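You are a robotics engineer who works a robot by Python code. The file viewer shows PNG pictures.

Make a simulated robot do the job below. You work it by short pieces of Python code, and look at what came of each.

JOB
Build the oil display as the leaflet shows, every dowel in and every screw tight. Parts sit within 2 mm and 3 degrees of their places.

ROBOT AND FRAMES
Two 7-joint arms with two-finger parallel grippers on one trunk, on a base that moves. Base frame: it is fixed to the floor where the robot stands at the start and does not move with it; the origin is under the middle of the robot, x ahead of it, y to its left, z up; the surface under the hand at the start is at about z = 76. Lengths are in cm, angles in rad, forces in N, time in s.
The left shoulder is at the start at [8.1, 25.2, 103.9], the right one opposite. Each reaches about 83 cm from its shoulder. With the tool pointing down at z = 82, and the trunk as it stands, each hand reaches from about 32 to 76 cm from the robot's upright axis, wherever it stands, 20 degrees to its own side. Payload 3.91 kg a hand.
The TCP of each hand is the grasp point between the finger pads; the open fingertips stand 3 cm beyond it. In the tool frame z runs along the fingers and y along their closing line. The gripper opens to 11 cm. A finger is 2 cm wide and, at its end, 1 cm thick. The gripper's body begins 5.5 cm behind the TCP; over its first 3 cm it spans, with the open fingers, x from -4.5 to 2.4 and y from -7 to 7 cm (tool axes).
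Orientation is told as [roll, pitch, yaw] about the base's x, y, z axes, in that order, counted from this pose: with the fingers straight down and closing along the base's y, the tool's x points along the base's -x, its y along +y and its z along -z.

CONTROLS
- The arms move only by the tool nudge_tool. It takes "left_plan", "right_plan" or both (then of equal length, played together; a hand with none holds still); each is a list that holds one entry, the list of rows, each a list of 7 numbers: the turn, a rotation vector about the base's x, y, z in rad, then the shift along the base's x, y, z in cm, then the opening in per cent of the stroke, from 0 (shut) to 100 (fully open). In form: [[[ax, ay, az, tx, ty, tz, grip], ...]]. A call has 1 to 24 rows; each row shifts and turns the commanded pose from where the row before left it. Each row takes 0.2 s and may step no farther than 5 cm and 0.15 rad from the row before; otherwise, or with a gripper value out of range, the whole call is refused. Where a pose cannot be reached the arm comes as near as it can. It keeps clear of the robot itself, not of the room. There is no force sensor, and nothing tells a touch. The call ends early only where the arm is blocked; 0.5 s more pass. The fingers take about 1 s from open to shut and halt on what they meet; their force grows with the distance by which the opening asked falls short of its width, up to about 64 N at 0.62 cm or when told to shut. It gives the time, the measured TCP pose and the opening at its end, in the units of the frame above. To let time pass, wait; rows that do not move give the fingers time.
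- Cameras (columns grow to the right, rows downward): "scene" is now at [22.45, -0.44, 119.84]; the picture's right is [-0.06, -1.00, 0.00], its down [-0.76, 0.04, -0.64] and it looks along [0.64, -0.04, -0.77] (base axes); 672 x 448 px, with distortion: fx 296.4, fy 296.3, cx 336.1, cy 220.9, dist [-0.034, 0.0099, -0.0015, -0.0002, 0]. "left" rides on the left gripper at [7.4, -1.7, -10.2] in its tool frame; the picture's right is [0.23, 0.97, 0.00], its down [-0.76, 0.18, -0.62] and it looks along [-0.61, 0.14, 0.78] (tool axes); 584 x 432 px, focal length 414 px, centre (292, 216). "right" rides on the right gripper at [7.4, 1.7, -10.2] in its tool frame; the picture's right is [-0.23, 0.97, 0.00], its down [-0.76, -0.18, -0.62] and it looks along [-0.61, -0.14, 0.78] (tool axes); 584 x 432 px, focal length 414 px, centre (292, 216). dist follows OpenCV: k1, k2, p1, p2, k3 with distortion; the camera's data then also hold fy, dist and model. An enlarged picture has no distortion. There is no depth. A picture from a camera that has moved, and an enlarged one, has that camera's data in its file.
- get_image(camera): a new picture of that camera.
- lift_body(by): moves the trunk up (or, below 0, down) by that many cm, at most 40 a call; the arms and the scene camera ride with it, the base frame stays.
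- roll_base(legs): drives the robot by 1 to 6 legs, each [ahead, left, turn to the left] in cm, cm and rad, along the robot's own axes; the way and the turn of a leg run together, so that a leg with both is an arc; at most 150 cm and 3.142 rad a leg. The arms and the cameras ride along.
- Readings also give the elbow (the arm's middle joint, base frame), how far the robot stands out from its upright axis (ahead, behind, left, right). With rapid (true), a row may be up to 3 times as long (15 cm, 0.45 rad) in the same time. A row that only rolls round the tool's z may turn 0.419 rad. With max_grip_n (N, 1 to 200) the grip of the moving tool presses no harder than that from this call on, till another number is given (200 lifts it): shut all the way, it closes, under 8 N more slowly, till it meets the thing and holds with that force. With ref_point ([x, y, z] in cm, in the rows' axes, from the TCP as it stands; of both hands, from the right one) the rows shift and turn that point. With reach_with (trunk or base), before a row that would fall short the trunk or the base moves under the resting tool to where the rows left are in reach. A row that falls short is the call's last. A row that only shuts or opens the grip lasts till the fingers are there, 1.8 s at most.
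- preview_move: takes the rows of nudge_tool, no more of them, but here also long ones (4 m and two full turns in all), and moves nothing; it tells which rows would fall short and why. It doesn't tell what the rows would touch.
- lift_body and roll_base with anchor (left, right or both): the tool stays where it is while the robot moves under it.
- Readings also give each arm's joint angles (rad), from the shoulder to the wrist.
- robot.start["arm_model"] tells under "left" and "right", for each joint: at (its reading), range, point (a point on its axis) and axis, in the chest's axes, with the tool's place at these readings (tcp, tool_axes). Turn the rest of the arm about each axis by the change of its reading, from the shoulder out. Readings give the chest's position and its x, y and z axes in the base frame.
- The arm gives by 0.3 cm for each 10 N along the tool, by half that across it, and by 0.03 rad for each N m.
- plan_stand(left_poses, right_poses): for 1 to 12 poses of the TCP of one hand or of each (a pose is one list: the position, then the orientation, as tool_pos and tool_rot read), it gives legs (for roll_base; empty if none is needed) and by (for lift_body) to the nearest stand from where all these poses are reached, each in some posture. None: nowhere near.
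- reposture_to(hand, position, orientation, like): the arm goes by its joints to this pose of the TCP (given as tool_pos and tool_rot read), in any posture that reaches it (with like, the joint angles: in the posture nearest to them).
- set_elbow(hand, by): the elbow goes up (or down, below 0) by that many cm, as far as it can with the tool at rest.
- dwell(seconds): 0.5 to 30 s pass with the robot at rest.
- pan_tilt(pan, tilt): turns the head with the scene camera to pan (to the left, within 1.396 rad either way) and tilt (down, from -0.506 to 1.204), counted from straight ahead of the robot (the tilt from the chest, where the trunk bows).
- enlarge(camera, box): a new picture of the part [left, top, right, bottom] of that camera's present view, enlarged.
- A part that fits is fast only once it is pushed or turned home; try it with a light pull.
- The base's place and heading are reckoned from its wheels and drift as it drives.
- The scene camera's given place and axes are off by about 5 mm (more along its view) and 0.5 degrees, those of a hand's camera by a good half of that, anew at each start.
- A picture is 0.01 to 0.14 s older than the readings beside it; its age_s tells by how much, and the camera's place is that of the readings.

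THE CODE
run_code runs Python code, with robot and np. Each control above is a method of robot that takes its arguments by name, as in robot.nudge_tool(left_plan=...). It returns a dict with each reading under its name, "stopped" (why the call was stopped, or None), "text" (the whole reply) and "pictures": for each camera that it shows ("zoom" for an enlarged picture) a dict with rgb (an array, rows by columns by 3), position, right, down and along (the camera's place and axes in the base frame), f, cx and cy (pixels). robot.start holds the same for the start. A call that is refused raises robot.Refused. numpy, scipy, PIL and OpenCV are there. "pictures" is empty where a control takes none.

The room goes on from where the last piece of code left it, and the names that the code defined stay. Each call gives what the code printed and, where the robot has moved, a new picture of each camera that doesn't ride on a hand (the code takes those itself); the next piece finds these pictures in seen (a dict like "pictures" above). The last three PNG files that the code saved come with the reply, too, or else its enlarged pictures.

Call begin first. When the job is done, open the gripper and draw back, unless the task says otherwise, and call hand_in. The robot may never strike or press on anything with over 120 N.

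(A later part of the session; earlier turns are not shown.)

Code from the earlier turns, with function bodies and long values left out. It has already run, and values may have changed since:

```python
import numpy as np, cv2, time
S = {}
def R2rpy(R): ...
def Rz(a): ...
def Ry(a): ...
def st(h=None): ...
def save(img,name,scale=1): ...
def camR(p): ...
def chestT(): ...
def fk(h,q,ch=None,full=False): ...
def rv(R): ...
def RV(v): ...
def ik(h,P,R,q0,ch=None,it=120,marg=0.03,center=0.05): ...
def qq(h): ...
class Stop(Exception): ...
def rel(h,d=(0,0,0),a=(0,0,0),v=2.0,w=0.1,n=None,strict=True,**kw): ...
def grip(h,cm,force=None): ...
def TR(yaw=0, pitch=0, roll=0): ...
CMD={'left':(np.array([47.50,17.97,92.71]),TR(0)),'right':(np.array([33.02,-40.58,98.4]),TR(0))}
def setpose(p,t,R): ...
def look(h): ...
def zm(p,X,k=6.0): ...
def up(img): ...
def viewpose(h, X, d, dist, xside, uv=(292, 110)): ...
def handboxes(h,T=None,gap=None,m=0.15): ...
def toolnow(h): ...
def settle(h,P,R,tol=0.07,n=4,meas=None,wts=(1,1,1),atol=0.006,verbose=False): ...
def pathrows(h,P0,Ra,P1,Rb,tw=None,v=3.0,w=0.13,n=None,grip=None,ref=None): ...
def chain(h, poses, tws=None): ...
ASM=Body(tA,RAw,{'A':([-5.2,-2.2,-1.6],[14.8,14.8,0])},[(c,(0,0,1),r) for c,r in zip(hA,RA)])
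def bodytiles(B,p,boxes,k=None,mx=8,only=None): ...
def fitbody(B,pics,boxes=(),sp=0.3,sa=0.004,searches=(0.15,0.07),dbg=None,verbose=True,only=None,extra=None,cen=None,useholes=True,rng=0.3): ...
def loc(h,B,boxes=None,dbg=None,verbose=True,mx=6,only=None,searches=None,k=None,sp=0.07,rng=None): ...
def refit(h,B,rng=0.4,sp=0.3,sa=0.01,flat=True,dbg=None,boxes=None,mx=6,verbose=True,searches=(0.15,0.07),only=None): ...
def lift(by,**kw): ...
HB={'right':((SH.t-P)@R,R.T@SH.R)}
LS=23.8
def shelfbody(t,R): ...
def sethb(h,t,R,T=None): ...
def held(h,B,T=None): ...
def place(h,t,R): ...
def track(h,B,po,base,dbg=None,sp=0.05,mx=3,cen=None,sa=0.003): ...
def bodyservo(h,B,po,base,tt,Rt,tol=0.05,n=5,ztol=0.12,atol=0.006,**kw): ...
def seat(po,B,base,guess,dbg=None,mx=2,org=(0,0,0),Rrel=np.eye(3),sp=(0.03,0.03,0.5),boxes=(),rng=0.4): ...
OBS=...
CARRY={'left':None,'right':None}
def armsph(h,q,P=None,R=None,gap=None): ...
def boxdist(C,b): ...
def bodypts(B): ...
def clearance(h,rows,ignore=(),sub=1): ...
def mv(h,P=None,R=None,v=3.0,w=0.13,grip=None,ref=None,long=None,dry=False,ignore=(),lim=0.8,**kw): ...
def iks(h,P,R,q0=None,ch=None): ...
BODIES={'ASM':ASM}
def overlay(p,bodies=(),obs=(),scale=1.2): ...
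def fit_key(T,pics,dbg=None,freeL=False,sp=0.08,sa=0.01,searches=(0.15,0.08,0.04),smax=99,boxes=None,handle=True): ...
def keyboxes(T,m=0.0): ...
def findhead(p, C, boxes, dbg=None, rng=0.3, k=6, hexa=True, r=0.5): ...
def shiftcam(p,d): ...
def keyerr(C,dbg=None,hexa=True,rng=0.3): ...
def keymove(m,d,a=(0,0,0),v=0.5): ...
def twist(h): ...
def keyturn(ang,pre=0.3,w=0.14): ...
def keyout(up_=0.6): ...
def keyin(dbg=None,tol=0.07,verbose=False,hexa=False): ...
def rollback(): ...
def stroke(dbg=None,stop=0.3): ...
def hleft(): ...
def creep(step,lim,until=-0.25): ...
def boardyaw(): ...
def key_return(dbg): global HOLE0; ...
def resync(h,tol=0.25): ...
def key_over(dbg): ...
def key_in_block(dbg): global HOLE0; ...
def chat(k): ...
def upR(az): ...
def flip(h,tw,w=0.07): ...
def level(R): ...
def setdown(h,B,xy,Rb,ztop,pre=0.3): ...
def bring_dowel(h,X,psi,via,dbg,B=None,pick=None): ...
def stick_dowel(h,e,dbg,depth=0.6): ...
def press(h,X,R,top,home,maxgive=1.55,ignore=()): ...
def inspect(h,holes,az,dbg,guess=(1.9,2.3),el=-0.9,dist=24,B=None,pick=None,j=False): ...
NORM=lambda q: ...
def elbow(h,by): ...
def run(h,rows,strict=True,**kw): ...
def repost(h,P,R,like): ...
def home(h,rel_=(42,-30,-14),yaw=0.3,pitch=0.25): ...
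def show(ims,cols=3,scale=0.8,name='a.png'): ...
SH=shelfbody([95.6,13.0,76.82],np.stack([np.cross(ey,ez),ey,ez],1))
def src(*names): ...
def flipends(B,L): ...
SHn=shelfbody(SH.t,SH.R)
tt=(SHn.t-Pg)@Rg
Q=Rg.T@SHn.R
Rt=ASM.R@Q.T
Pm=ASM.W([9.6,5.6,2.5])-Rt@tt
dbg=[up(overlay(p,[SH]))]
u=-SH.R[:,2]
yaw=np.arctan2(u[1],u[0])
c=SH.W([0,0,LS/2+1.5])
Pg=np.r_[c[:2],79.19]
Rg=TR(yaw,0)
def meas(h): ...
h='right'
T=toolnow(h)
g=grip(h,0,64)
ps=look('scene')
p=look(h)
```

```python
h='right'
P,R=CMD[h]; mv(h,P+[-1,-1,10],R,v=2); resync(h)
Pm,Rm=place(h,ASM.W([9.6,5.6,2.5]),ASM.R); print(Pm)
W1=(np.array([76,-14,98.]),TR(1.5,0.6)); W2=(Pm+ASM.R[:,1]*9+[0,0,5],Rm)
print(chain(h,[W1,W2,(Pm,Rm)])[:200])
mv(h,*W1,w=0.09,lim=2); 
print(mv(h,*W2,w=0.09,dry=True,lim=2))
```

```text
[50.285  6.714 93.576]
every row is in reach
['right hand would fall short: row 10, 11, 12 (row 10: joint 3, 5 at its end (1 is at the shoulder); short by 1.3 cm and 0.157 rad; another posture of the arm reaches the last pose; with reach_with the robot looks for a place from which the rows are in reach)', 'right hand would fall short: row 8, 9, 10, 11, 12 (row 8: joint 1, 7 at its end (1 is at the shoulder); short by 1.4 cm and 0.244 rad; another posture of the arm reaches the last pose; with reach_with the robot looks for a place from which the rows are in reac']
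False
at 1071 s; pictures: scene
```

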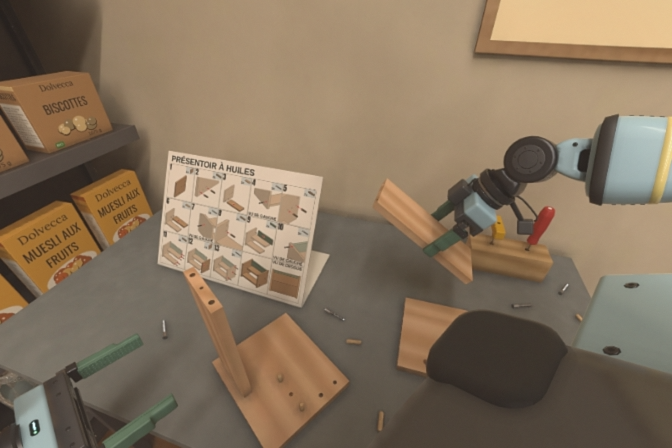

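```python
h='right'
held(h,SH); flipends(SH,LS); sethb(h,SH.t,SH.R); print(HB[h])
Pm,Rm=place(h,ASM.W([9.6,5.6,2.5]),ASM.R); print(Pm,Rm)
if (Rm[:,2]@ASM.R[:,1])>0:
    SH.R=SH.R@Rz(np.pi); sethb(h,SH.t,SH.R); Pm,Rm=place(h,ASM.W([9.6,5.6,2.5]),ASM.R); print(Pm,Rm)
W2=(Pm+ASM.R[:,1]*9+[0,0,5],Rm)
for P,R in (W2,(Pm,Rm)): print([q.round(2) for q in iks(h,P,R)])
print([(j['range']) for j in robot.start['arm_model']['right']['joints']] if 'joints' in robot.start['arm_model']['right'] else robot.start['arm_model']['right'])
print(mv(h,*W2,w=0.09,dry=True,lim=2)); st(h)
```

```text
(array([10.382, -0.036,  2.333]), array([[-0.003,  0.004, -1.   ],
       [ 1.   , -0.002, -0.003],
       [-0.002, -1.   , -0.004]]))
[50.209  6.58  90.559] [[ 0.008 -0.555 -0.832]
 [-0.002 -0.832  0.555]
 [-1.    -0.003 -0.008]]
[array([ 0.48,  1.06, -0.15,  1.84,  2.6 , -1.25, -1.56]), array([ 1.  ,  1.36, -0.94,  1.84, -0.13,  1.12,  1.2 ]), array([-0.53,  2.11,  0.13,  1.84,  0.57,  1.26,  0.54])]
[array([ 0.73,  1.05, -0.66,  1.89,  2.64, -0.96, -1.74]), array([ 1.94,  1.14, -2.2 ,  1.89, -2.82, -0.91, -2.46]), array([ 0.95,  1.14, -0.96,  1.89, -0.31,  0.9 ,  1.23]), array([-0.88,  2.2 ,  0.45,  1.89,  0.67,  1.04,  0.39])]
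{'at': [2.27556, 0.62971, -0.96377, 2.25095, 2.11185, -2.00957, 1.77517], 'range': [[-1.15192, 2.96706], [-0.40143, 2.56563], [-2.56563, 2.56563], [0.03491, 2.51327], [-2.86234, 2.86234], [-2.00713, 2.00713], [-3.00197, 3.00197]], 'point': [[2.0, -18.2, 0.0], [2.0, -25.2, 0.0], [8.15, -31.08, 5.23], [22.49, -42.81, 19.67], [20.1, -34.21, 24.78], [12.0, -15.69, 30.05], [15.04, -15.69, 25.47]], 'axis': [[0.0, -1.0, 0.0], [0.6479, 0.0, -0.7617], [0.6157, -0.5888, 0.5236], [-0.788, -0.4611, 0.408], [-0.3881, 0.8864, 0.2521], [0.8155, 0.2029, 0.542], [0.5536, 0.0, -0.8328]], 'slides': [False, False, False, False, False, False, False], 'tcp': [22.51, -15.7, 14.22], 'tool_axes': [[-0.8328, 0.0001, -0.5536], [0.0001, 1.0, 0.0], [0.5536, 0.0, -0.8328]]}
['right hand would fall short: row 9, 10, 11, 12 (row 9: joint 5 at its end (1 is at the shoulder); short by 0.6 cm and 0.035 rad; another posture of the arm reaches the last pose; with reach_with the robot looks for a place from which the rows are in reach)']
False
right [76.13, -13.7, 97.94] [-0.003, -0.597, 1.5] gap 9.53 q [1.358, 2.014, -1.131, 2.056, 2.072, -0.752, -0.606] elb [58.86, -48.95, 122.09]
at 1071 s; pictures: scene
```

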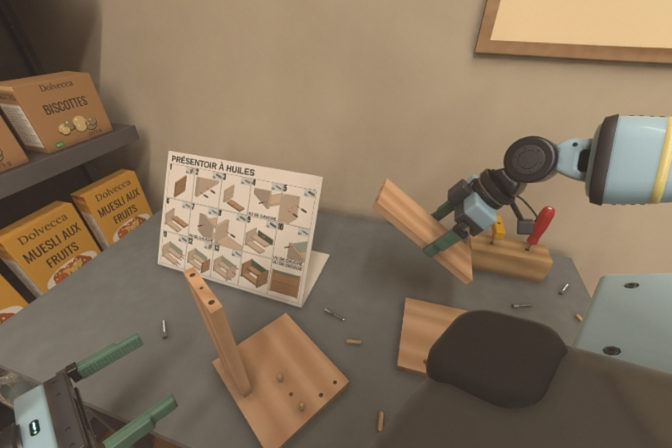

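```python
h='right'
elbow(h,-16); st(h)
ok=mv(h,*W2,w=0.09,dry=True,lim=2); print(ok)
if ok: mv(h,*W2,w=0.09,lim=2); resync(h); st(h); print(chain(h,[(Pm,Rm)]))
```

```text
resync right [0.181 0.252 0.032] [-0.     0.004 -0.003]
elbow [59.02, -49.2, 105.67] [ 2.658  2.004 -1.967  2.054  1.672 -1.29  -0.415] None
right [76.11, -13.75, 97.96] [0.004, -0.601, 1.495] gap 9.53 q [2.658, 2.004, -1.967, 2.054, 1.672, -1.29, -0.415] elb [59.02, -49.2, 105.67]
['right hand would fall short: row 10, 11, 12 (row 10: joint 3, 5 at its end (1 is at the shoulder); short by 1.7 cm and 0.105 rad; another posture of the arm reaches the last pose; with reach_with the robot looks for a place from which the rows are in reach)']
False
at 1074 s; pictures: scene
```

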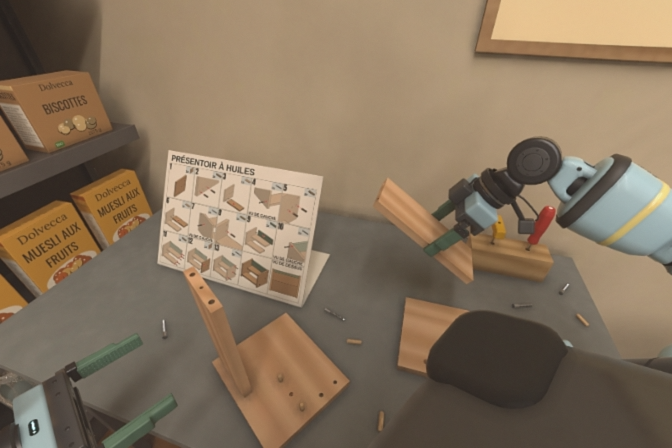

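```python
h='right'
elbow(h,11); st(h)
for P,R in [((68,-2,99),TR(1.7,1.0)),((64,2,99),TR(1.9,1.2)),((62,0,98),TR(2.0,1.57)),((66,-4,98),TR(1.5,1.57))]:
    P=np.array(P,float); P0,Ra=CMD[h]; rows=pathrows(h,P0,Ra,P,R)
    c,q=clearance(h,rows)
    print(P,chain(h,[(P,R)])[:90],'|',chain(h,[(P,R),W2,(Pm,Rm)])[:140],c[:2],q)
```

```text
elbow [58.91, -50.23, 116.45] [ 1.826  1.953 -1.442  2.053  1.888 -0.935 -0.499] None
right [76.13, -13.72, 97.97] [0.004, -0.601, 1.495] gap 9.53 q [1.826, 1.953, -1.442, 2.053, 1.888, -0.935, -0.499] elb [58.91, -50.23, 116.45]
[68. -2. 99.] every row is in reach | right hand would fall short: row 14, 15, 16, 17, 18, 19, 20, 21, 22, 23, 24 (row 14: joint 3, 5 at its end (1 is at the shoulder); short by  [(4.6, np.str_('load'), 'leaflet', 3), (8.7, np.str_('tip'), 'leaflet', 4)] [ 1.907  1.812 -1.634  2.211  2.033 -0.489 -0.658]
[64.  2. 99.] every row is in reach | right hand would fall short: row 12, 13, 14, 15, 16, 17, 18, 19, 20, 21, 22, 23, 24 (row 12: joint 3, 5 at its end (1 is at the shoulder); s [(5.4, np.str_('load'), 'leaflet', 3), (6.4, np.str_('tip'), 'leaflet', 6)] [ 2.065  1.697 -1.88   2.17   2.565 -0.417 -1.278]
[62.  0. 98.] right hand would fall short: row 23, 24 (row 23: joint 3, 5 at its end (1 is at the should | right hand would fall short: row 8, 9, 10, 11, 12, 13, 14, 15, 16, 17, 18, 19, 20, 21, 22, 23, 24 (row 8: joint 3, 5 at its end (1 is at the [(7.7, np.str_('load'), 'leaflet', 3), (9.1, np.str_('tip'), 'leaflet', 7)] [ 2.701  1.928 -2.536  2.159  2.831 -0.608 -1.698]
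[66. -4. 98.] every row is in reach | right hand would fall short: row 11, 12, 13, 14, 15, 16, 17, 18, 19, 20, 21, 22, 23, 24 (row 11: joint 3, 5 at its end (1 is at the shoulder [(9.4, np.str_('camera'), 'B', 7), (9.7, np.str_('load'), 'B', 4)] [ 2.735  2.272 -2.536  2.288  2.514 -0.274 -1.514]
at 1076 s; pictures: scene
```

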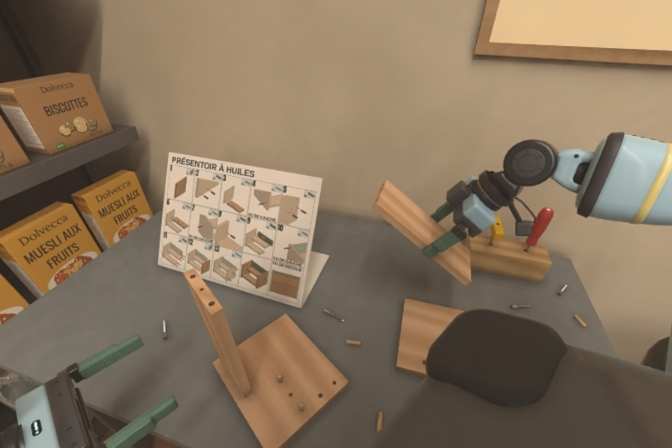

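```python
def jcheck(h,q1,n=16,ignore=(),verbose=True):
    q0=qq(h); o='left' if h=='right' else 'right'; Co,ro,To=armsph(o,qq(o)); obs=dict(OBS); out={}
    for k,B in BODIES.items():
        if k!=CARRY[h]: obs[k]=B.boxes()
    Xc=None
    if CARRY[h]: t,Q=HB[h]; Xc=t+bodypts(BODIES[CARRY[h]])@Q.T
    for i,s in enumerate(np.linspace(0,1,n+1)):
        q=q0+(q1-q0)*s; P,R=fk(h,q)[:2]; C,rad,T=armsph(h,q,P,R)
        if Xc is not None: C=np.vstack([C,P+Xc@R.T]); rad=np.r_[rad,np.zeros(len(Xc))]; T=T+['load']*len(Xc)
        T=np.array(T); D={k:np.min([boxdist(C,b) for b in bs],0)-rad for k,bs in obs.items()}
        D['otherarm']=(np.linalg.norm(C[:,None]-Co[None],axis=2)-ro[None]).min(1)-rad
        if Xc is not None:
            Rc,tc=chestT(); m=T=='load'; d=np.full(len(C),99.); d[m]=np.minimum(boxdist(C[m],(tc,Rc,np.array([-13,-17,-33.]),np.array([13.5,17,8.]))),np.linalg.norm(C[m]-(tc+Rc@[0,0,20]),axis=1)-12); D['trunk']=d
        for k,d in D.items():
            if k in ignore: continue
            for tg in set(T):
                v=d[T==tg].min()
                if (tg,k) not in out or v<out[(tg,k)][0]: out[(tg,k)]=(round(float(v),1),i)
        if verbose and i%4==0: print('   ',P.round(1),R[:,2].round(2))
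    return sorted([(v[0],str(k[0]),k[1],v[1]) for k,v in out.items()])[:6]
h='right'
Pw=W2[0]+[1,-2,4]; q1=ik(h,Pw,Rm,np.array([0.48,1.06,-0.15,1.84,2.4,-1.25,-1.56]))[0]; print(q1,Pw)
print(jcheck(h,q1))
for q1_ in (0.0,0.3,0.6):
    q,e1,e2=ik(h,Pm,Rm,np.array([q1_,1.06,0.2-q1_,1.84,2.4,-1.25,-1.56])); print(q,e1,fk(h,q,full=True)[2][3])
```

```text
[ 0.463  0.73   0.247  1.883  2.32  -1.528 -1.177] [58.707 -0.397 99.59 ]
    [ 76.1 -13.6  98.2] [ 0.04  0.57 -0.82]
    [70.  -3.1 99.6] [-0.24  0.52 -0.82]
    [ 62.    3.3 100.1] [-0.56  0.47 -0.68]
    [ 57.6   4.2 100.9] [-0.8   0.47 -0.38]
    [58.7 -0.4 99.6] [-0.83  0.55 -0.01]
[(3.1, 'load', 'leaflet', 3), (6.3, 'finger', 'leaflet', 6), (6.3, 'tip', 'leaflet', 6), (6.7, 'elbow', 'B', 16), (7.0, 'body', 'leaflet', 7), (7.3, 'elbow', 'table', 16)]
[ 0.474  0.592 -0.078  1.871  2.115 -1.327 -1.346] 1.8202241076109967e-14 [ 54.308 -32.22   86.443]
[ 0.474  0.591 -0.077  1.871  2.114 -1.328 -1.346] 1.888293221827313e-14 [ 54.285 -32.208  86.426]
[ 0.477  0.613 -0.097  1.871  2.133 -1.308 -1.359] 5.329070518200751e-15 [ 54.79  -32.469  86.815]
at 1076 s; pictures: none, as the robot has not moved
```

```python
h='right'
for Pw in ([58,-8,101],[60,-4,100],[56,-5,100]):
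  for R in (Rm,RV([0,0,-0.3])@Rm):
    q1,e1,e2=ik(h,np.array(Pw,float),R,np.array([0.48,1.1,-0.15,1.84,2.5,-1.25,-1.56]),center=0.0); print(Pw,q1,e1,fk(h,q1,full=True)[2][3]); print('   ',jcheck(h,q1,verbose=False)[:4])
```

```text
[58, -8, 101] [-0.187  1.157  0.506  2.005  2.766 -1.344 -1.596] 3.299436390059666e-14 [ 60.344 -46.279 102.948]
    [(5.1, 'load', 'leaflet', 3), (10.3, 'finger', 'leaflet', 7), (10.3, 'tip', 'leaflet', 6), (10.7, 'body', 'leaflet', 7)]
[58, -8, 101] [-0.365  0.976  0.705  2.161  2.668 -1.095 -1.514] 1.2809491335957507e-14 [ 55.188 -49.849 100.907]
    [(5.0, 'load', 'leaflet', 2), (8.9, 'tip', 'leaflet', 5), (9.0, 'load', 'ASM', 9), (9.2, 'finger', 'leaflet', 6)]
[60, -4, 100] [ 0.153  1.208  0.167  1.884  2.766 -1.32  -1.612] 1.5987211554602254e-14 [ 63.023 -42.562 102.449]
    [(5.1, 'load', 'leaflet', 3), (9.2, 'finger', 'leaflet', 8), (9.4, 'tip', 'leaflet', 7), (9.6, 'body', 'leaflet', 9)]
[60, -4, 100] [-0.187  1.098  0.493  2.059  2.709 -1.025 -1.572] 2.0175535360778957e-14 [ 59.097 -46.777 101.472]
    [(4.4, 'load', 'leaflet', 3), (8.3, 'tip', 'leaflet', 6), (8.4, 'finger', 'leaflet', 7), (9.5, 'body', 'leaflet', 7)]
[56, -5, 100] [-0.046  1.193  0.308  2.039  2.754 -1.228 -1.622] 1.2434497875801753e-14 [ 61.683 -44.602 102.772]
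    [(5.1, 'load', 'leaflet', 3), (9.6, 'load', 'ASM', 12), (10.2, 'finger', 'leaflet', 7), (10.2, 'tip', 'leaflet', 6)]
[56, -5, 100] [-0.302  1.035  0.561  2.202  2.659 -0.962 -1.553] 1.551136925266137e-14 [ 56.945 -48.569 101.105]
    [(5.2, 'load', 'leaflet', 3), (8.3, 'load', 'ASM', 9), (9.0, 'tip', 'leaflet', 5), (9.2, 'finger', 'leaflet', 6)]
at 1076 s; pictures: none, as the robot has not moved
```

```python
h='right'
P,R=CMD[h]; mv(h,P+[-3,-5,3],R); resync(h); st(h)
Pw=np.array([59,-6,102.]); q1,e1,e2=ik(h,Pw,Rm,np.array([0.35,0.95,0.1,1.88,2.45,-1.4,-1.4]),center=0.0); print(q1,fk(h,q1,full=True)[2][3]); c=jcheck(h,q1); print(c)
if c[0][0]>6: repost(h,Pw,Rm,q1); held(h,SH); ps=look('scene'); save(overlay(ps,[SH,ASM]),'a.png',1.3)
```

```text
resync right [-0.301 -0.072  0.164] [ 0.001 -0.002  0.001]
right [72.84, -18.85, 101.16] [0.001, -0.6, 1.499] gap 9.53 q [1.852, 2.154, -1.389, 2.162, 1.986, -1.019, -0.576] elb [53.32, -53.75, 117.57]
[ 0.135  1.004  0.393  1.965  2.606 -1.422 -1.364] [ 59.634 -42.992  97.243]
    [ 72.9 -18.8 101.3] [ 0.04  0.57 -0.82]
    [ 68.4  -9.2 102.6] [-0.24  0.47 -0.85]
    [ 61.2  -2.5 102. ] [-0.57  0.41 -0.71]
    [ 57.1  -1.3 102.3] [-0.82  0.42 -0.38]
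    [ 59.  -6. 102.] [-0.83  0.55 -0.01]
[(9.4, 'load', 'leaflet', 3), (11.6, 'body', 'leaflet', 11), (11.6, 'finger', 'leaflet', 7), (12.0, 'load', 'ASM', 10), (12.1, 'tip', 'leaflet', 7), (13.5, 'camera', 'B', 16)]
Traceback (most recent call last):
  File "code143", line 5, in <module>
    if c[0][0]>6: repost(h,Pw,Rm,q1); held(h,SH); ps=look('scene'); save(overlay(ps,[SH,ASM]),'a.png',1.3)
                  ~~~~~~^^^^^^^^^^^^
Refused: it found no way there; nothing moved
at 1077 s; pictures: scene
```

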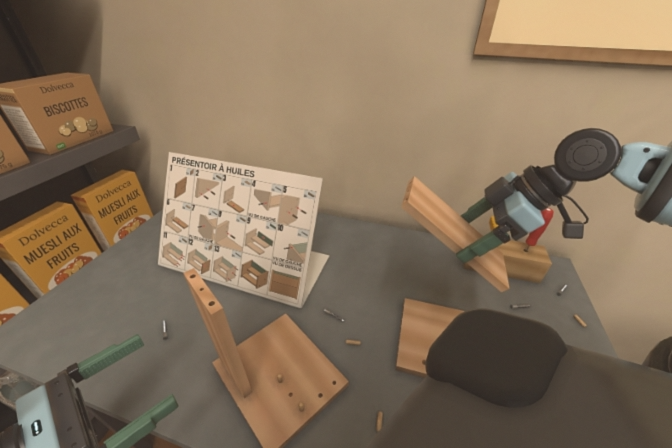

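```python
h='right'
for P,R in [((66,-6,100),TR(2.2,0.1)),((64,-4,99),TR(2.4,0.0)),((68,-6,97),TR(2.0,0.0))]:
    P=np.array(P,float); P0,Ra=CMD[h]; rows=pathrows(h,P0,Ra,P,R)
    c,q=clearance(h,rows); print(P,chain(h,[(P,R)])[:90],c[:2],q)
mv(h,[66,-6,99],TR(2.2,0.05),w=0.09,lim=3); resync(h); st(h)
```

```text
[ 66.  -6. 100.] every row is in reach [(9.1, np.str_('load'), 'leaflet', 3), (11.8, np.str_('body'), 'leaflet', 6)] [ 1.713  1.477 -1.077  2.173  1.696 -1.646 -0.5  ]
[64. -4. 99.] every row is in reach [(9.8, np.str_('load'), 'leaflet', 3), (10.7, np.str_('finger'), 'leaflet', 8)] [ 1.719  1.343 -1.093  2.199  1.616 -1.751 -0.557]
[68. -6. 97.] every row is in reach [(5.8, np.str_('load'), 'leaflet', 5), (10.3, np.str_('body'), 'leaflet', 6)] [ 1.661  1.434 -1.111  2.125  1.577 -1.675 -0.32 ]
  resync right [0.27  0.091 0.098] [-0.001 -0.004  0.006]
right [66.26, -6.0, 99.02] [-0.003, -0.045, 2.205] gap 9.53 q [1.686, 1.449, -1.068, 2.173, 1.648, -1.681, -0.487] elb [68.14, -37.31, 113.02]
at 1079 s; pictures: scene
```

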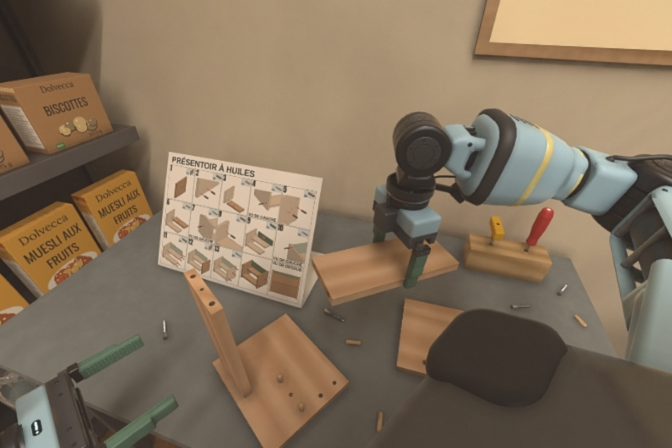

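```python
h='right'
elbow(h,-7); st(h)
ok=mv(h,*W2,w=0.09,dry=True,lim=2); print(ok); print(chain(h,[W2,(Pm,Rm)])[:200])
```

```text
elbow [68.01, -35.01, 105.55] [ 1.012  1.253 -0.246  2.176  1.543 -1.943 -0.476] None
right [66.26, -6.15, 99.1] [-0.001, -0.048, 2.203] gap 9.53 q [1.012, 1.253, -0.246, 2.176, 1.543, -1.943, -0.476] elb [68.01, -35.01, 105.55]
clear [(4.0, 'elbow', 'B', 17), (5.0, 'elbow', 'rail', 17), (5.0, 'elbow', 'table', 17), (6.9, 'forearm', 'B', 17), (7.4, 'load', 'ASM', 16)] q [ 0.489  0.644  0.189  1.835  2.225 -1.546 -1.228]
True
every row is in reach
at 1081 s; pictures: scene
```

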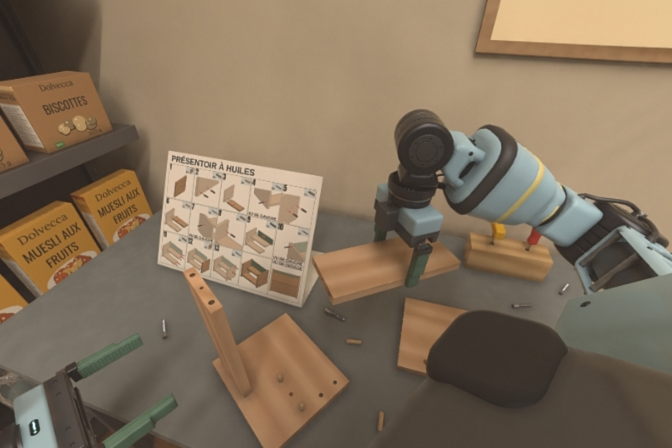

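```python
h='right'
mv(h,[60,-3,99],TR(2.45,1.0),w=0.09,lim=3); resync(h); st(h)
if S['right_elbow'][2]<100: elbow(h,101-S['right_elbow'][2])
mv(h,*W2,w=0.09,lim=3); resync(h); st(h)
if S['right_elbow'][2]<96: elbow(h,97-S['right_elbow'][2])
held(h,SH); print(chain(h,[(Pm,Rm)])[:200])
# left hand as observer
X=ASM.W([9.6,5.6,1.5]); w=ASM.R[:,1]; v=ASM.R[:,0]
for xs in ([0,0,-1],[0,0,1]):
    Pv,Rv=viewpose('left',X,w+0.0*v+[0,0,-0.3],21,xs,uv=(292,130)); print(Pv,Rv[:,2],[q.round(2) for q in iks('left',Pv,Rv) if NORM(q)]); print(mv('left',Pv,Rv,dry=True))
```

```text
resync right [ 0.108 -0.278 -0.314] [-0.001  0.006 -0.002]
right [60.03, -3.29, 98.69] [0.007, -1.003, 2.443] gap 9.53 q [0.382, 0.991, 0.368, 2.089, 2.039, -1.529, -0.956] elb [61.59, -39.48, 95.91]
elbow [62.97, -41.91, 100.46] [ 0.258  1.138  0.354  2.084  2.128 -1.377 -1.049] None
  resync right [-0.355  0.079  0.061] [ 0.    -0.001  0.001]
right [57.35, 1.7, 95.59] [-0.457, -1.562, 3.012] gap 9.53 q [0.459, 0.794, 0.072, 1.841, 2.346, -1.414, -1.337] elb [58.7, -35.52, 90.74]
elbow [63.08, -38.19, 97.45] [ 0.482  1.068 -0.175  1.845  2.606 -1.23  -1.569] None
every row is in reach
[42.685 12.346 83.238] [ 0.547 -0.497 -0.673] [array([ 1.3 ,  0.3 , -1.22,  1.73,  1.31, -1.02, -0.48]), array([ 2.1 ,  0.18, -2.21,  1.73,  2.44, -0.18, -0.92])]
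clear [(-1.3, 'tip', 'ASM', 23), (-0.6, 'finger', 'ASM', 24), (1.9, 'body', 'ASM', 24), (3.7, 'tip', 'table', 19), (4.5, 'finger', 'table', 15)] q [ 1.28   0.296 -1.195  1.734  1.301 -1.037 -0.487]
["too near: [(-1.3, 'tip', 'ASM', 23), (-0.6, 'finger', 'ASM', 24)]", 'left hand would fall short: row 6, 7, 8, 9, 10, 11, 12 (row 6: joint 5, 7 at its end (1 is at the shoulder); short by 0.3 cm and 0.07 rad; another posture of the arm reaches the last pose; with reach_with the robot looks for a place from which the rows are in ']
False
[41.174 11.983 79.67 ] [ 0.878 -0.449  0.166] [array([ 0.68,  0.22, -0.81,  1.49,  2.22, -0.75,  1.28])]
clear [(-2.3, 'body', 'table', 6), (-0.5, 'tip', 'ASM', 6), (1.3, 'finger', 'ASM', 6), (1.7, 'finger', 'table', 6), (2.7, 'tip', 'table', 6)] q [ 0.611  0.148 -0.683  1.488  2.058 -0.843  1.356]
["too near: [(-2.3, 'body', 'table', 6), (-0.5, 'tip', 'ASM', 6)]"]
False
at 1087 s; pictures: scene
```

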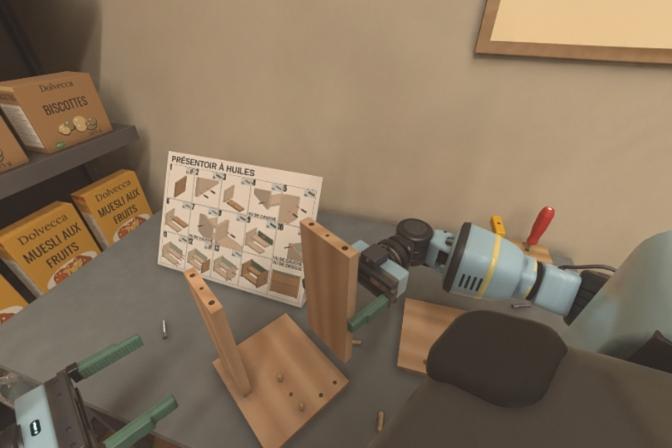

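```python
X=ASM.W([9.6,5.6,2.5]); w=ASM.R[:,1]; v=ASM.R[:,0]
for xs,el,uv in (([0,0,-1],-0.3,(292,130)),([0,0,1],-0.6,(292,130)),([0,0,1],-0.5,(292,60))):
  for k in (0,-0.3):
    Pv,Rv=viewpose('left',X,w+k*v+[0,0,el],27,xs,uv=uv); print(xs,k,Pv,Rv[:,2],[q.round(2) for q in iks('left',Pv,Rv) if NORM(q)]); print(mv('left',Pv,Rv,dry=True))
```

```text
[0, 0, -1] 0 [37.889 15.53  85.943] [ 0.547 -0.497 -0.673] [array([ 1.32,  0.47, -1.17,  1.88,  1.41, -1.05, -0.49]), array([ 2.18,  0.36, -2.22,  1.88,  2.44, -0.23, -0.98])]
clear [(3.3, 'tip', 'ASM', 13), (5.2, 'finger', 'ASM', 24), (5.6, 'tip', 'table', 16), (6.2, 'finger', 'table', 14), (7.7, 'body', 'ASM', 24)] q [ 1.246  0.435 -1.079  1.875  1.364 -1.129 -0.51 ]
True
[0, 0, -1] -0.3 [36.072 12.214 85.794] [ 0.674 -0.321 -0.665] [array([ 1.08,  0.46, -1.06,  2.13,  0.94, -1.1 , -0.05])]
clear [(3.6, 'tip', 'ASM', 11), (5.4, 'tip', 'table', 15), (5.6, 'finger', 'ASM', 12), (6.3, 'finger', 'table', 15), (9.4, 'body', 'ASM', 23)] q [ 1.259  0.531 -1.257  2.131  0.963 -0.951  0.071]
True
[0, 0, 1] 0 [37.197 14.624 85.77 ] [ 0.887 -0.455 -0.081] [array([ 0.96,  0.58, -1.09,  1.88,  2.  , -0.42,  1.82])]
clear [(4.2, 'tip', 'ASM', 4), (6.6, 'finger', 'ASM', 4), (6.7, 'body', 'table', 4), (8.4, 'tip', 'table', 4), (8.6, 'finger', 'table', 4)] q [ 0.771  0.461 -0.834  1.884  1.744 -0.627  1.952]
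True
[0, 0, 1] -0.3 [35.634 11.158 85.525] [ 0.981 -0.181 -0.063] [array([ 0.47,  0.39, -0.76,  2.09,  1.11, -0.43,  2.34])]
clear [(6.0, 'tip', 'ASM', 4), (8.3, 'tip', 'table', 5), (8.4, 'finger', 'ASM', 4), (8.4, 'finger', 'table', 5), (8.5, 'body', 'table', 5)] q [ 0.552  0.464 -0.865  2.094  1.034 -0.332  2.486]
True
[0, 0, 1] 0 [35.568 15.175 83.223] [ 0.86  -0.486 -0.155] [array([ 0.95,  0.61, -1.09,  1.86,  1.97, -0.5 ,  1.82])]
clear [(5.6, 'tip', 'ASM', 4), (5.8, 'tip', 'table', 4), (6.0, 'body', 'table', 4), (6.2, 'finger', 'table', 4), (8.0, 'finger', 'ASM', 4)] q [ 0.771  0.501 -0.839  1.857  1.754 -0.689  1.92 ]
True
[0, 0, 1] -0.3 [33.966 11.202 82.975] [ 0.966 -0.219 -0.138] [array([ 0.9 ,  0.68, -1.29,  2.08,  0.04, -0.13, -2.59]), array([ 0.49,  0.47, -0.8 ,  2.08,  1.15, -0.44,  2.33])]
clear [(5.6, 'tip', 'table', 5), (6.1, 'finger', 'table', 5), (6.2, 'tip', 'ASM', 5), (8.0, 'finger', 'ASM', 5), (8.5, 'body', 'table', 5)] q [ 0.565  0.532 -0.894  2.083  1.1   -0.35   2.44 ]
True
at 1087 s; pictures: scene
```

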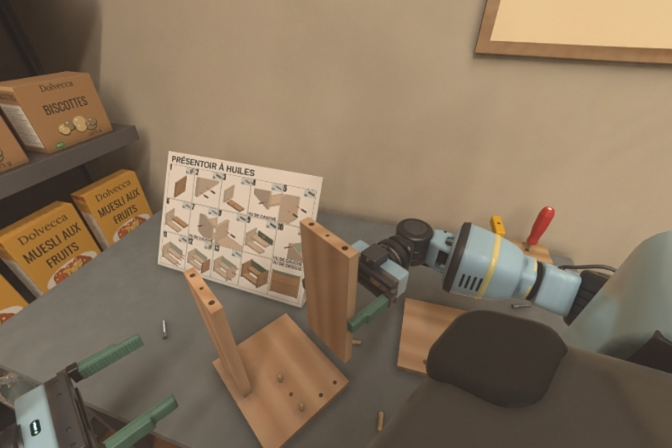

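```python
X=ASM.W([9.6,5.6,2.5]); w=ASM.R[:,1]; v=ASM.R[:,0]
Pv,Rv=viewpose('left',X,w-0.3*v+[0,0,-0.35],26,[0,0,-1],uv=(292,130))
mv('left',Pv+[0,0,5],Rv); mv('left',Pv,Rv); resync('left')
po=refit('left',ASM,boxes=SH.boxes(-0.3)); print(ASM.t,np.arctan2(ASM.R[1,1],ASM.R[0,1]))
h='right'
Pm,Rm=place(h,ASM.W([9.6,5.6,3.4]),ASM.R)
mv(h,Pm+[0,0,1],Rm,v=2); resync(h); mv(h,Pm,Rm,v=1); st(h); held(h,SH)
po2=look('left'); setpose(po2,po['position'],camR(po)); po2['tool']=po['tool']
pr=look('right')
show([up(overlay(po2,[ASM,SH])),up(overlay(pr,[SH,ASM]))],2,1,'b.png')
```

```text
fitbody segs 31 holes 4 med 0.0032 inl 1.00 x [ 0.002  0.002 -0.002  0.042 -0.013 -0.031] sd [0.008 0.002 0.004]
[49.075 18.967 77.637] -0.5882695453776875
right [50.28, 6.52, 91.46] [-0.375, -1.562, 2.928] gap 9.53 q [0.555, 0.866, -0.33, 1.902, 2.374, -1.093, -1.504] elb [60.45, -34.67, 91.97]
at 1095 s; pictures: scene, b.png
```

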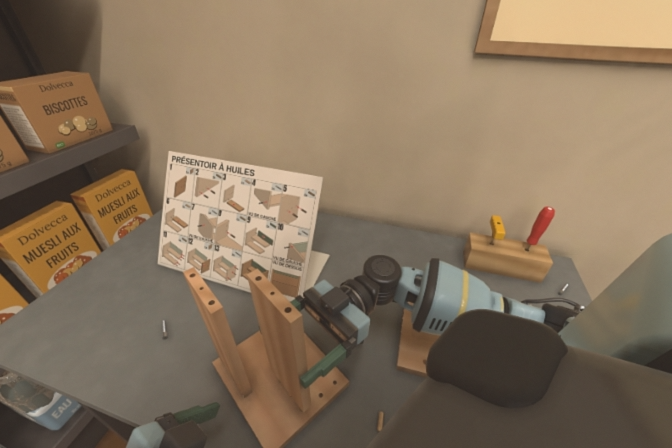

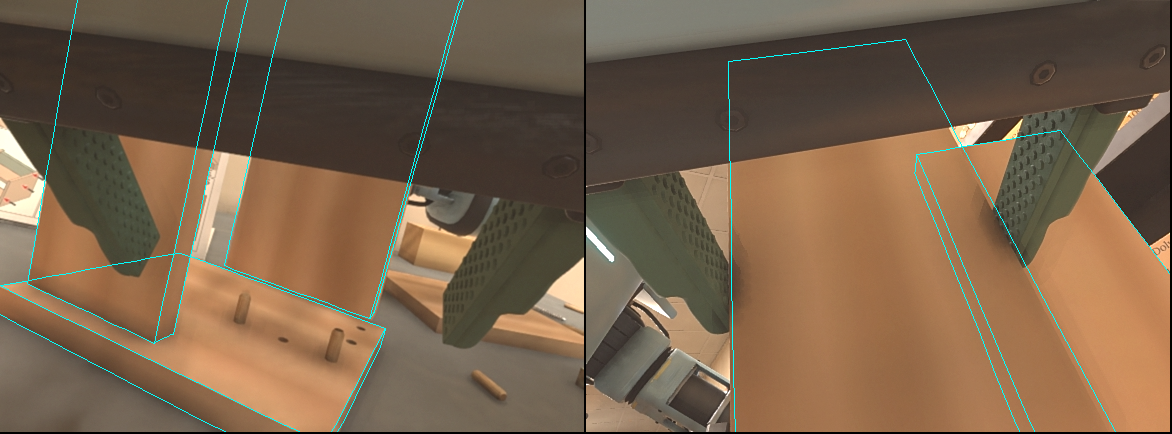

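```python
h='right'
def both(B,base,ho='left',sp=0.25,sa=0.02,dbg=None,h='right',mx=4):
    T=toolnow(h); held(h,B,T)
    po=loc(ho,base,boxes=B.boxes(-0.2),verbose=False); q1=fitbody.q
    ps=loc('scene',base,boxes=B.boxes(-0.3),verbose=False,mx=3); q2=fitbody.q
    bb=handboxes(h,T)+base.boxes()+handboxes(ho,po['tool'])
    pics=bodytiles(B,po,bb,mx=mx)+bodytiles(B,ps,bb,mx=mx)
    B.t,B.R=fitbody(B,pics,bb,sp=sp,sa=sa,dbg=dbg,verbose=True,rng=0.3); sethb(h,B.t,B.R,T); print('  base fits',q1,q2)
    return po,ps
d_=[]; po,ps=both(SH,ASM,dbg=d_); print(ASM.L(SH.t),rv(ASM.R.T@SH.R),HB[h])
e,a=bodyservo(h,SH,po,ASM,ASM.W([9.6,5.6,2.25]),ASM.R,n=4)
po,ps=both(SH,ASM,sp=0.1,sa=0.005); print(ASM.L(SH.t),rv(ASM.R.T@SH.R))
show([up(overlay(zm(po,ASM.W([9.6,5.6,2]),2),[SH,ASM])),overlay(zm(ps,ASM.W([9.6,5.6,2]),5),[SH,ASM])],2,1,'b.png')
```

```text
fitbody segs 18 holes 3 med 0.0054 inl 0.98 x [-0.004  0.    -0.002 -0.069 -0.045 -0.166] sd [0.003 0.002 0.004]
  base fits 0.9939393939393939 0.6707441386340469
[9.742 5.632 3.242] [ 0.004 -0.003 -0.   ] (array([10.547,  0.08 ,  2.345]), array([[-0.007,  0.003, -1.   ],
       [ 1.   ,  0.   , -0.007],
       [ 0.   , -1.   , -0.003]]))
  err [-0.13  -0.057 -0.975] [-0.003 -0.001  0.   ] q 0.97
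  err [ 0.073 -0.127 -0.162] [-0.004 -0.002 -0.002] q 1.00
  err [ 0.069  0.006 -0.09 ] [ 0.006 -0.001  0.   ] q 1.00
  err [-0.065 -0.018 -0.041] [-0.002  0.004 -0.   ] q 0.99
  err [0.003 0.019 0.017] [ 0.002 -0.001 -0.   ] q 0.99
fitbody segs 29 holes 6 med 0.0054 inl 0.98 x [ 0.003 -0.003 -0.001 -0.095 -0.006  0.081] sd [0.002 0.001 0.003]
  base fits 0.9969788519637462 0.682233502538071
[9.617 5.554 2.198] [-0.001 -0.    -0.001]
at 1097 s; pictures: scene, b.png
```

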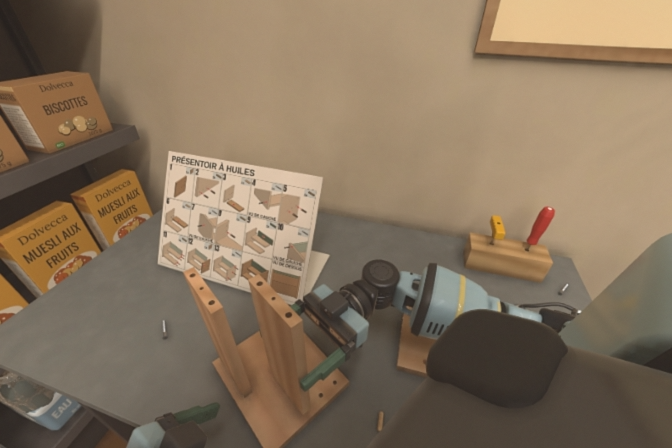

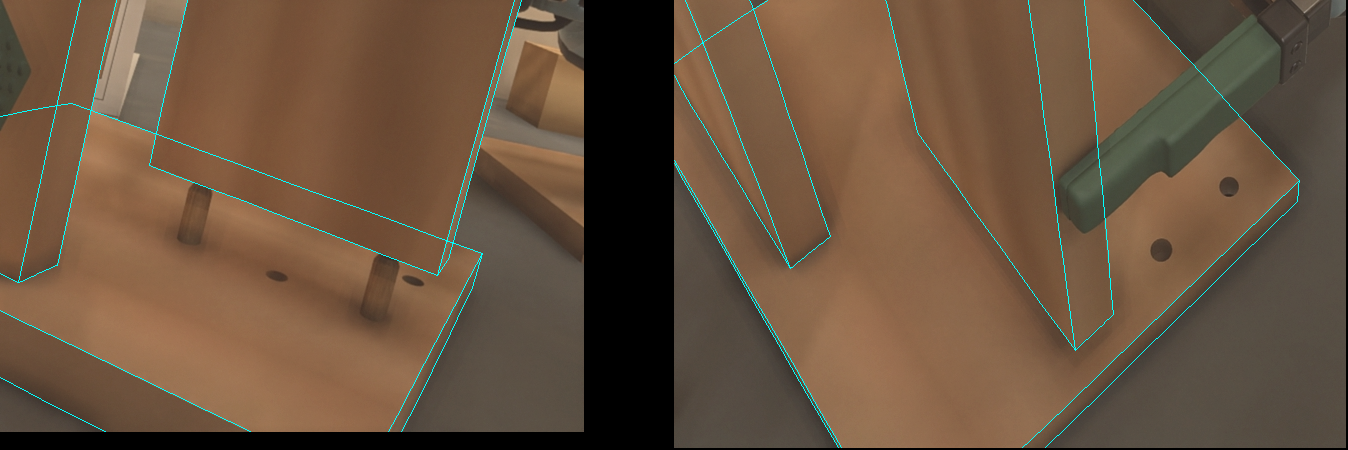

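```python
h='right'; off=toolnow(h)[0]-CMD[h][0]
for k,s in enumerate([0.45,0.3,0.3,0.3,0.3,0.3,0.3]):
    rel(h,(0,0,-s)+(0.03*ASM.R[:,1] if k==0 else 0),v=0.15); T=track(h,SH,po,ASM,sp=0.15,sa=0.01,cen=[0,0,0]); g=T[0]-CMD[h][0]-off
    L=ASM.L(SH.t); print(k,L,rv(ASM.R.T@SH.R),'give',g,'q %.2f'%fitbody.q)
    if g[2]>0.7 or L[2]<1.15 or (L[2]>1.75 and g[2]>0.35): break
show([up(overlay(zm(po,ASM.W([9.6,5.6,2]),2),[SH,ASM]))],2,1,'b.png')
```

```text
0 [9.628 5.525 1.768] [-0.003  0.002 -0.   ] give [-0.12   0.058 -0.021] q 0.99
Traceback (most recent call last):
  File "code150", line 4, in <module>
    rel(h,(0,0,-s)+(0.03*ASM.R[:,1] if k==0 else 0),v=0.15); T=track(h,SH,po,ASM,sp=0.15,sa=0.01,cen=[0,0,0]); g=T[0]-CMD[h][0]-off
          ~~~~~~~~^^~~~~~~~~~~~~~~~~~~~~~~~~~~~~~~~
TypeError: can only concatenate tuple (not "int") to tuple
at 1099 s; pictures: scene, 2810_zoom.png, 2811_zoom.png, 2812_zoom.png
```

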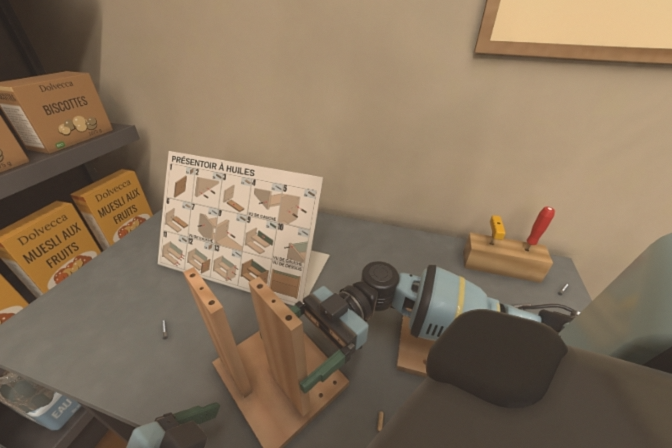

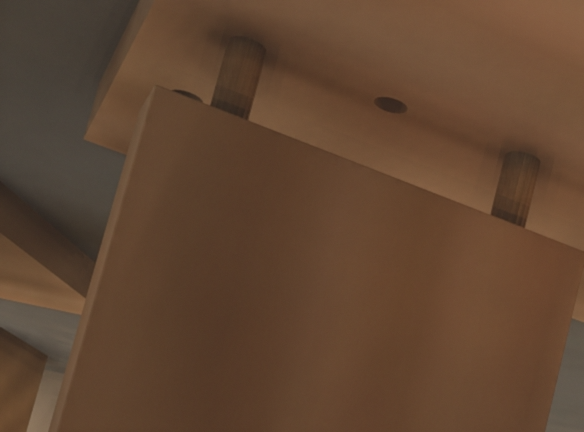

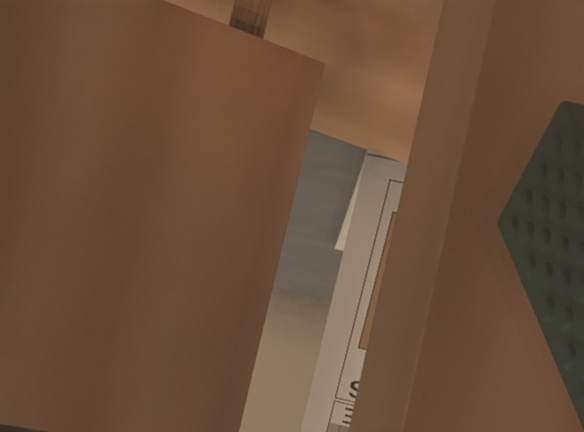

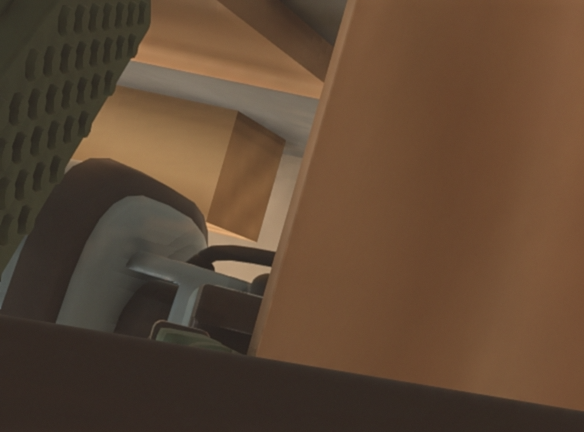

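```python
for k,s in enumerate([0.3,0.3,0.3,0.3,0.3,0.3]):
    rel(h,(0,0,-s),v=0.15); T=track(h,SH,po,ASM,sp=0.15,sa=0.01,cen=[0,0,0]); g=T[0]-CMD[h][0]-off
    L=ASM.L(SH.t); print(k,L,rv(ASM.R.T@SH.R),'give',g,'q %.2f'%fitbody.q)
    if g[2]>0.7 or L[2]<1.15 or (L[2]>1.75 and g[2]>0.35): break
show([up(overlay(zm(po,ASM.W([9.6,5.6,2]),2),[SH,ASM]))],2,1,'b.png')
```

```text
0 [9.562 5.605 1.614] [-0.003  0.001  0.001] give [0.004 0.009 0.116] q 1.00
1 [9.535 5.613 1.517] [-0.006  0.001 -0.   ] give [-0.028 -0.031  0.302] q 1.00
2 [9.51  5.621 1.403] [-0.009  0.002  0.   ] give [-0.025 -0.021  0.458] q 1.00
3 [9.578 5.457 1.303] [-0.009  0.001  0.   ] give [-0.022  0.013  0.677] q 1.00
4 [9.468 5.601 1.176] [-0.009 -0.001 -0.001] give [ 0.007 -0.029  0.849] q 1.00
at 1102 s; pictures: scene, b.png
```

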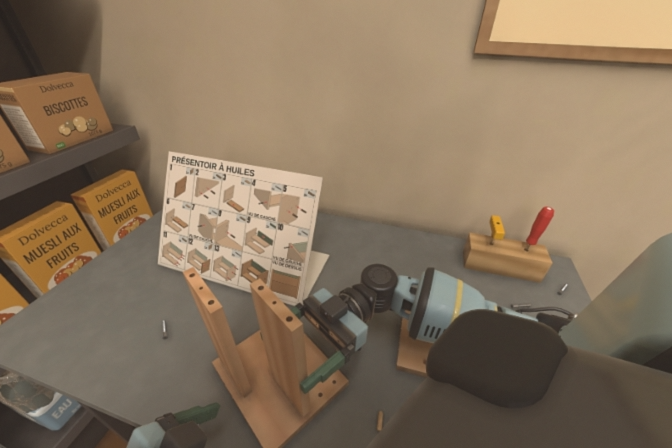

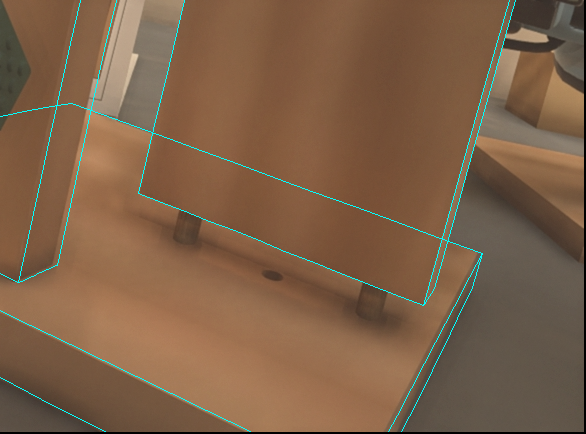

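```python
h='right'
rel(h,(0,0,0.75),v=0.3); grip(h,11); CARRY[h]=None
rel(h,ASM.R[:,1]*8,v=1.5); resync(h)
po=loc('left',ASM,boxes=SH.boxes(-0.1),verbose=False); seat(po,SH,ASM,1.2,org=(9.6,5.6,0))
top=ASM.W([9.6,5.6,1.2+LS]); print(top)
for yw in (1.0,2.55,-0.59):
    print(yw,[q.round(2) for q in iks(h,top+[0,0,4],TR(yw,0)) if NORM(q)])
Rp=TR(np.arctan2(-ASM.R[1,0],-ASM.R[0,0]),0); print(R2rpy(Rp))
W1=(np.array([60,-4,104.]),TR(2.0,0.8)); print(chain(h,[W1,(top+[3,-5,9],Rp),(top+[0,0,4],Rp)])[:200]); print(mv(h,*W1,dry=True))
```

```text
resync right [ 0.235 -0.045  0.141] [-0.002  0.    -0.002]
   part at [0.008 0.015 1.207] [-0.008 -0.001 -0.003] q 1.00
[ 48.337   7.927 102.659]
1.0 [array([-0.28,  2.49,  0.99,  2.11,  2.13, -1.27,  1.18])]
2.55 [array([ 2.12,  0.74, -1.28,  2.11,  1.81, -1.84, -0.14])]
-0.59 [array([ 2.32,  0.76, -1.51,  2.11,  1.88, -1.68,  2.96])]
[0.    0.    0.983]
every row is in reach
clear [(4.1, 'camera', 'B', 0), (5.4, 'camera', 'table', 0), (6.9, 'tip', 'SH', 0), (8.4, 'finger', 'leaflet', 0), (8.9, 'body', 'leaflet', 0)] q [-0.315  1.299  1.028  2.356  1.929 -1.138 -0.452]
True
at 1105 s; pictures: scene, 2849_zoom.png, 2850_zoom.png, 2851_zoom.png
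```

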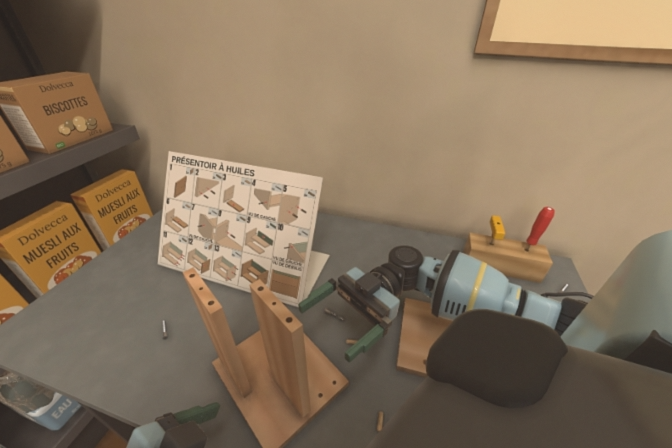

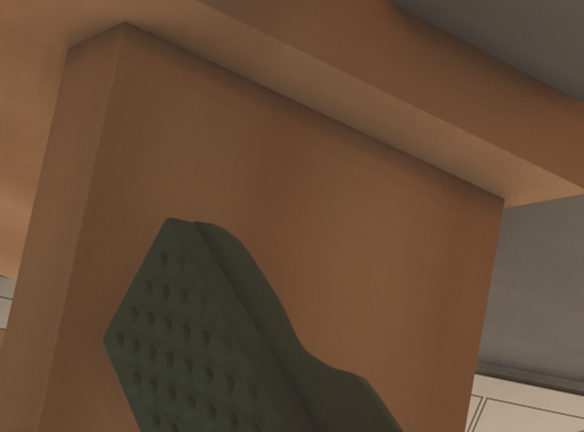

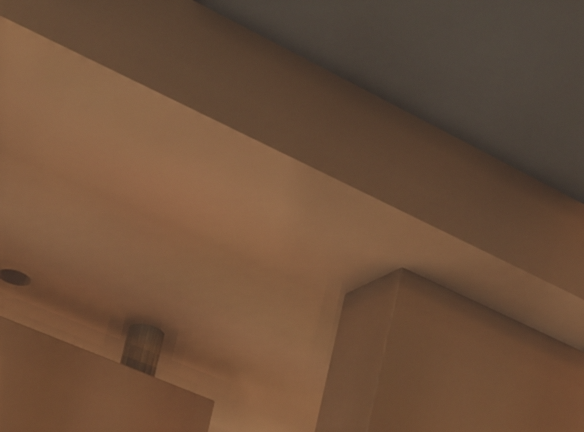

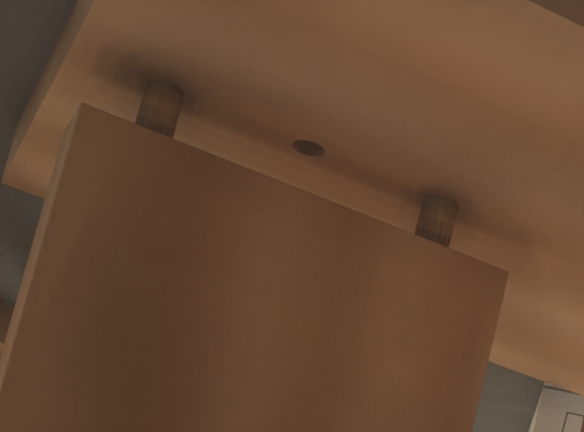

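```python
h='right'
Pl,Rl=CMD['left']
lift(10); st()
grip(h,0,60)
mv(h,[58,-2,106],TR(2.0,0.8)); resync(h); st(h)
print(chain(h,[(top+[3,-5,9],Rp),(top+[0,0,4],Rp)])[:200]); print(mv(h,top+[3,-5,9],Rp,dry=True))
print(mv('left',Pl,Rl,dry=True))
```

```text
chest [12.05, -17.38, 125.37] bow 0.096 [-50.2, 1.3]
left [37.18, 11.92, 95.65] [-0.119, -0.79, -0.291] gap 11.0 q [1.007, 0.44, -1.208, 1.918, 1.084, -0.988, -0.08] elb [-5.12, 24.47, 104.47]
right [56.93, 2.18, 98.86] [-0.508, -1.562, 3.053] gap 10.97 q [0.342, 0.536, 0.054, 1.515, 2.094, -1.623, -1.431] elb [52.77, -32.32, 97.37]
  resync right [0.092 0.076 0.317] [-0.001 -0.001 -0.001]
right [58.18, -1.99, 106.35] [0.0, -0.799, 1.999] gap 0.0 q [0.171, 0.969, 0.178, 2.238, 1.511, -1.328, -0.449] elb [59.25, -41.99, 106.44]
every row is in reach
clear [(6.9, 'tip', 'SH', 8), (8.8, 'finger', 'SH', 8), (13.5, 'tip', 'ASM', 9), (13.6, 'body', 'SH', 5), (14.7, 'finger', 'ASM', 9)] q [ 1.421  0.811 -0.986  2.107  1.545 -1.977  1.241]
True
clear [(4.0, 'tip', 'ASM', 3), (5.8, 'finger', 'ASM', 3), (6.9, 'tip', 'table', 3), (7.7, 'tip', 'SH', 3), (8.0, 'body', 'ASM', 3)] q [ 0.885  0.412 -1.282  1.72   1.048 -0.802 -0.257]
True
at 1110 s; pictures: scene
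```

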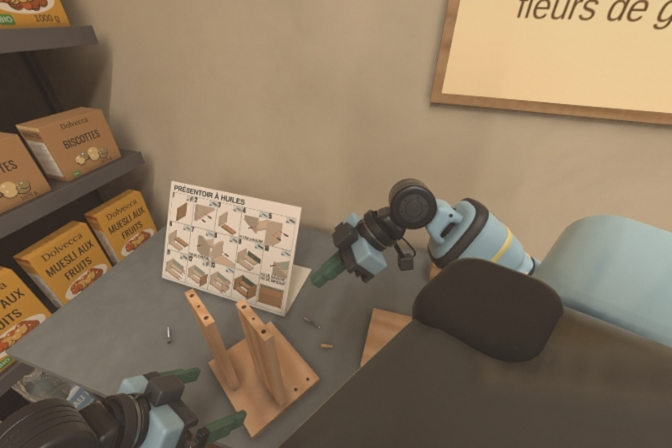

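```python
h='right'
mv('left',Pl,Rl); resync('left')
mv(h,top+[4,-6,7],TR(1.2,0.2)); resync(h); st(h)
if qq(h)[5]<-1.6: elbow(h,6)
mv(h,top+[0,0,5],Rp); resync(h); st(h)
po=refit('left',ASM,boxes=SH.boxes(-0.1)); seat(po,SH,ASM,1.2,org=(9.6,5.6,0))
top=SH.W([0,0,LS]); 
def meas(h):
    p=loc(h,SH,verbose=False,mx=3,boxes=ASM.boxes()); meas.p=p; print('  q',fitbody.q,fitbody.nh,fitbody.x[3:]); return p['tool']
print(settle(h,top+[0,0,3.05+0.5],Rp,tol=0.1,atol=0.012,n=3,meas=meas,wts=(1,1,0.5)))
show([up(overlay(meas.p,[SH,ASM])),up(overlay(po,[SH,ASM]))],2,1,'b.png')
```

```text
right [52.42, 1.92, 109.58] [-0.002, -0.21, 1.203] gap 0.0 q [1.157, 0.855, -0.747, 2.281, 1.295, -1.962, 0.958] elb [65.87, -24.63, 113.51]
  resync right [ 0.222 -0.002 -0.227] [0.002 0.007 0.003]
elbow [67.43, -26.74, 119.62] [ 1.435  0.986 -1.094  2.271  1.403 -1.733  1.004] None
  resync right [-0.229  0.2    0.111] [-0.005 -0.004  0.003]
right [48.1, 8.09, 107.71] [-0.005, 0.002, 0.986] gap 0.0 q [1.578, 0.7, -1.302, 1.997, 1.513, -1.773, 1.288] elb [65.19, -16.73, 120.88]
fitbody segs 28 holes 1 med 0.0032 inl 1.00 x [ 0.003  0.003 -0.     0.021  0.053 -0.026] sd [0.008 0.002 0.005]
   part at [0.002 0.009 1.195] [-0.017 -0.001 -0.003] q 0.99
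  q 1.0 1 [-0.223  0.213 -0.055]
  q 0.7083333333333334 0 [-0.049  0.013 -0.005]
  q 0.7 0 [-0.06  0.07  0.01]
  q 0.6 0 [-0.013 -0.004 -0.002]
(array([ 0.057, -0.079,  0.009]), array([0.002, 0.002, 0.005]))
at 1117 s; pictures: scene, b.png
```

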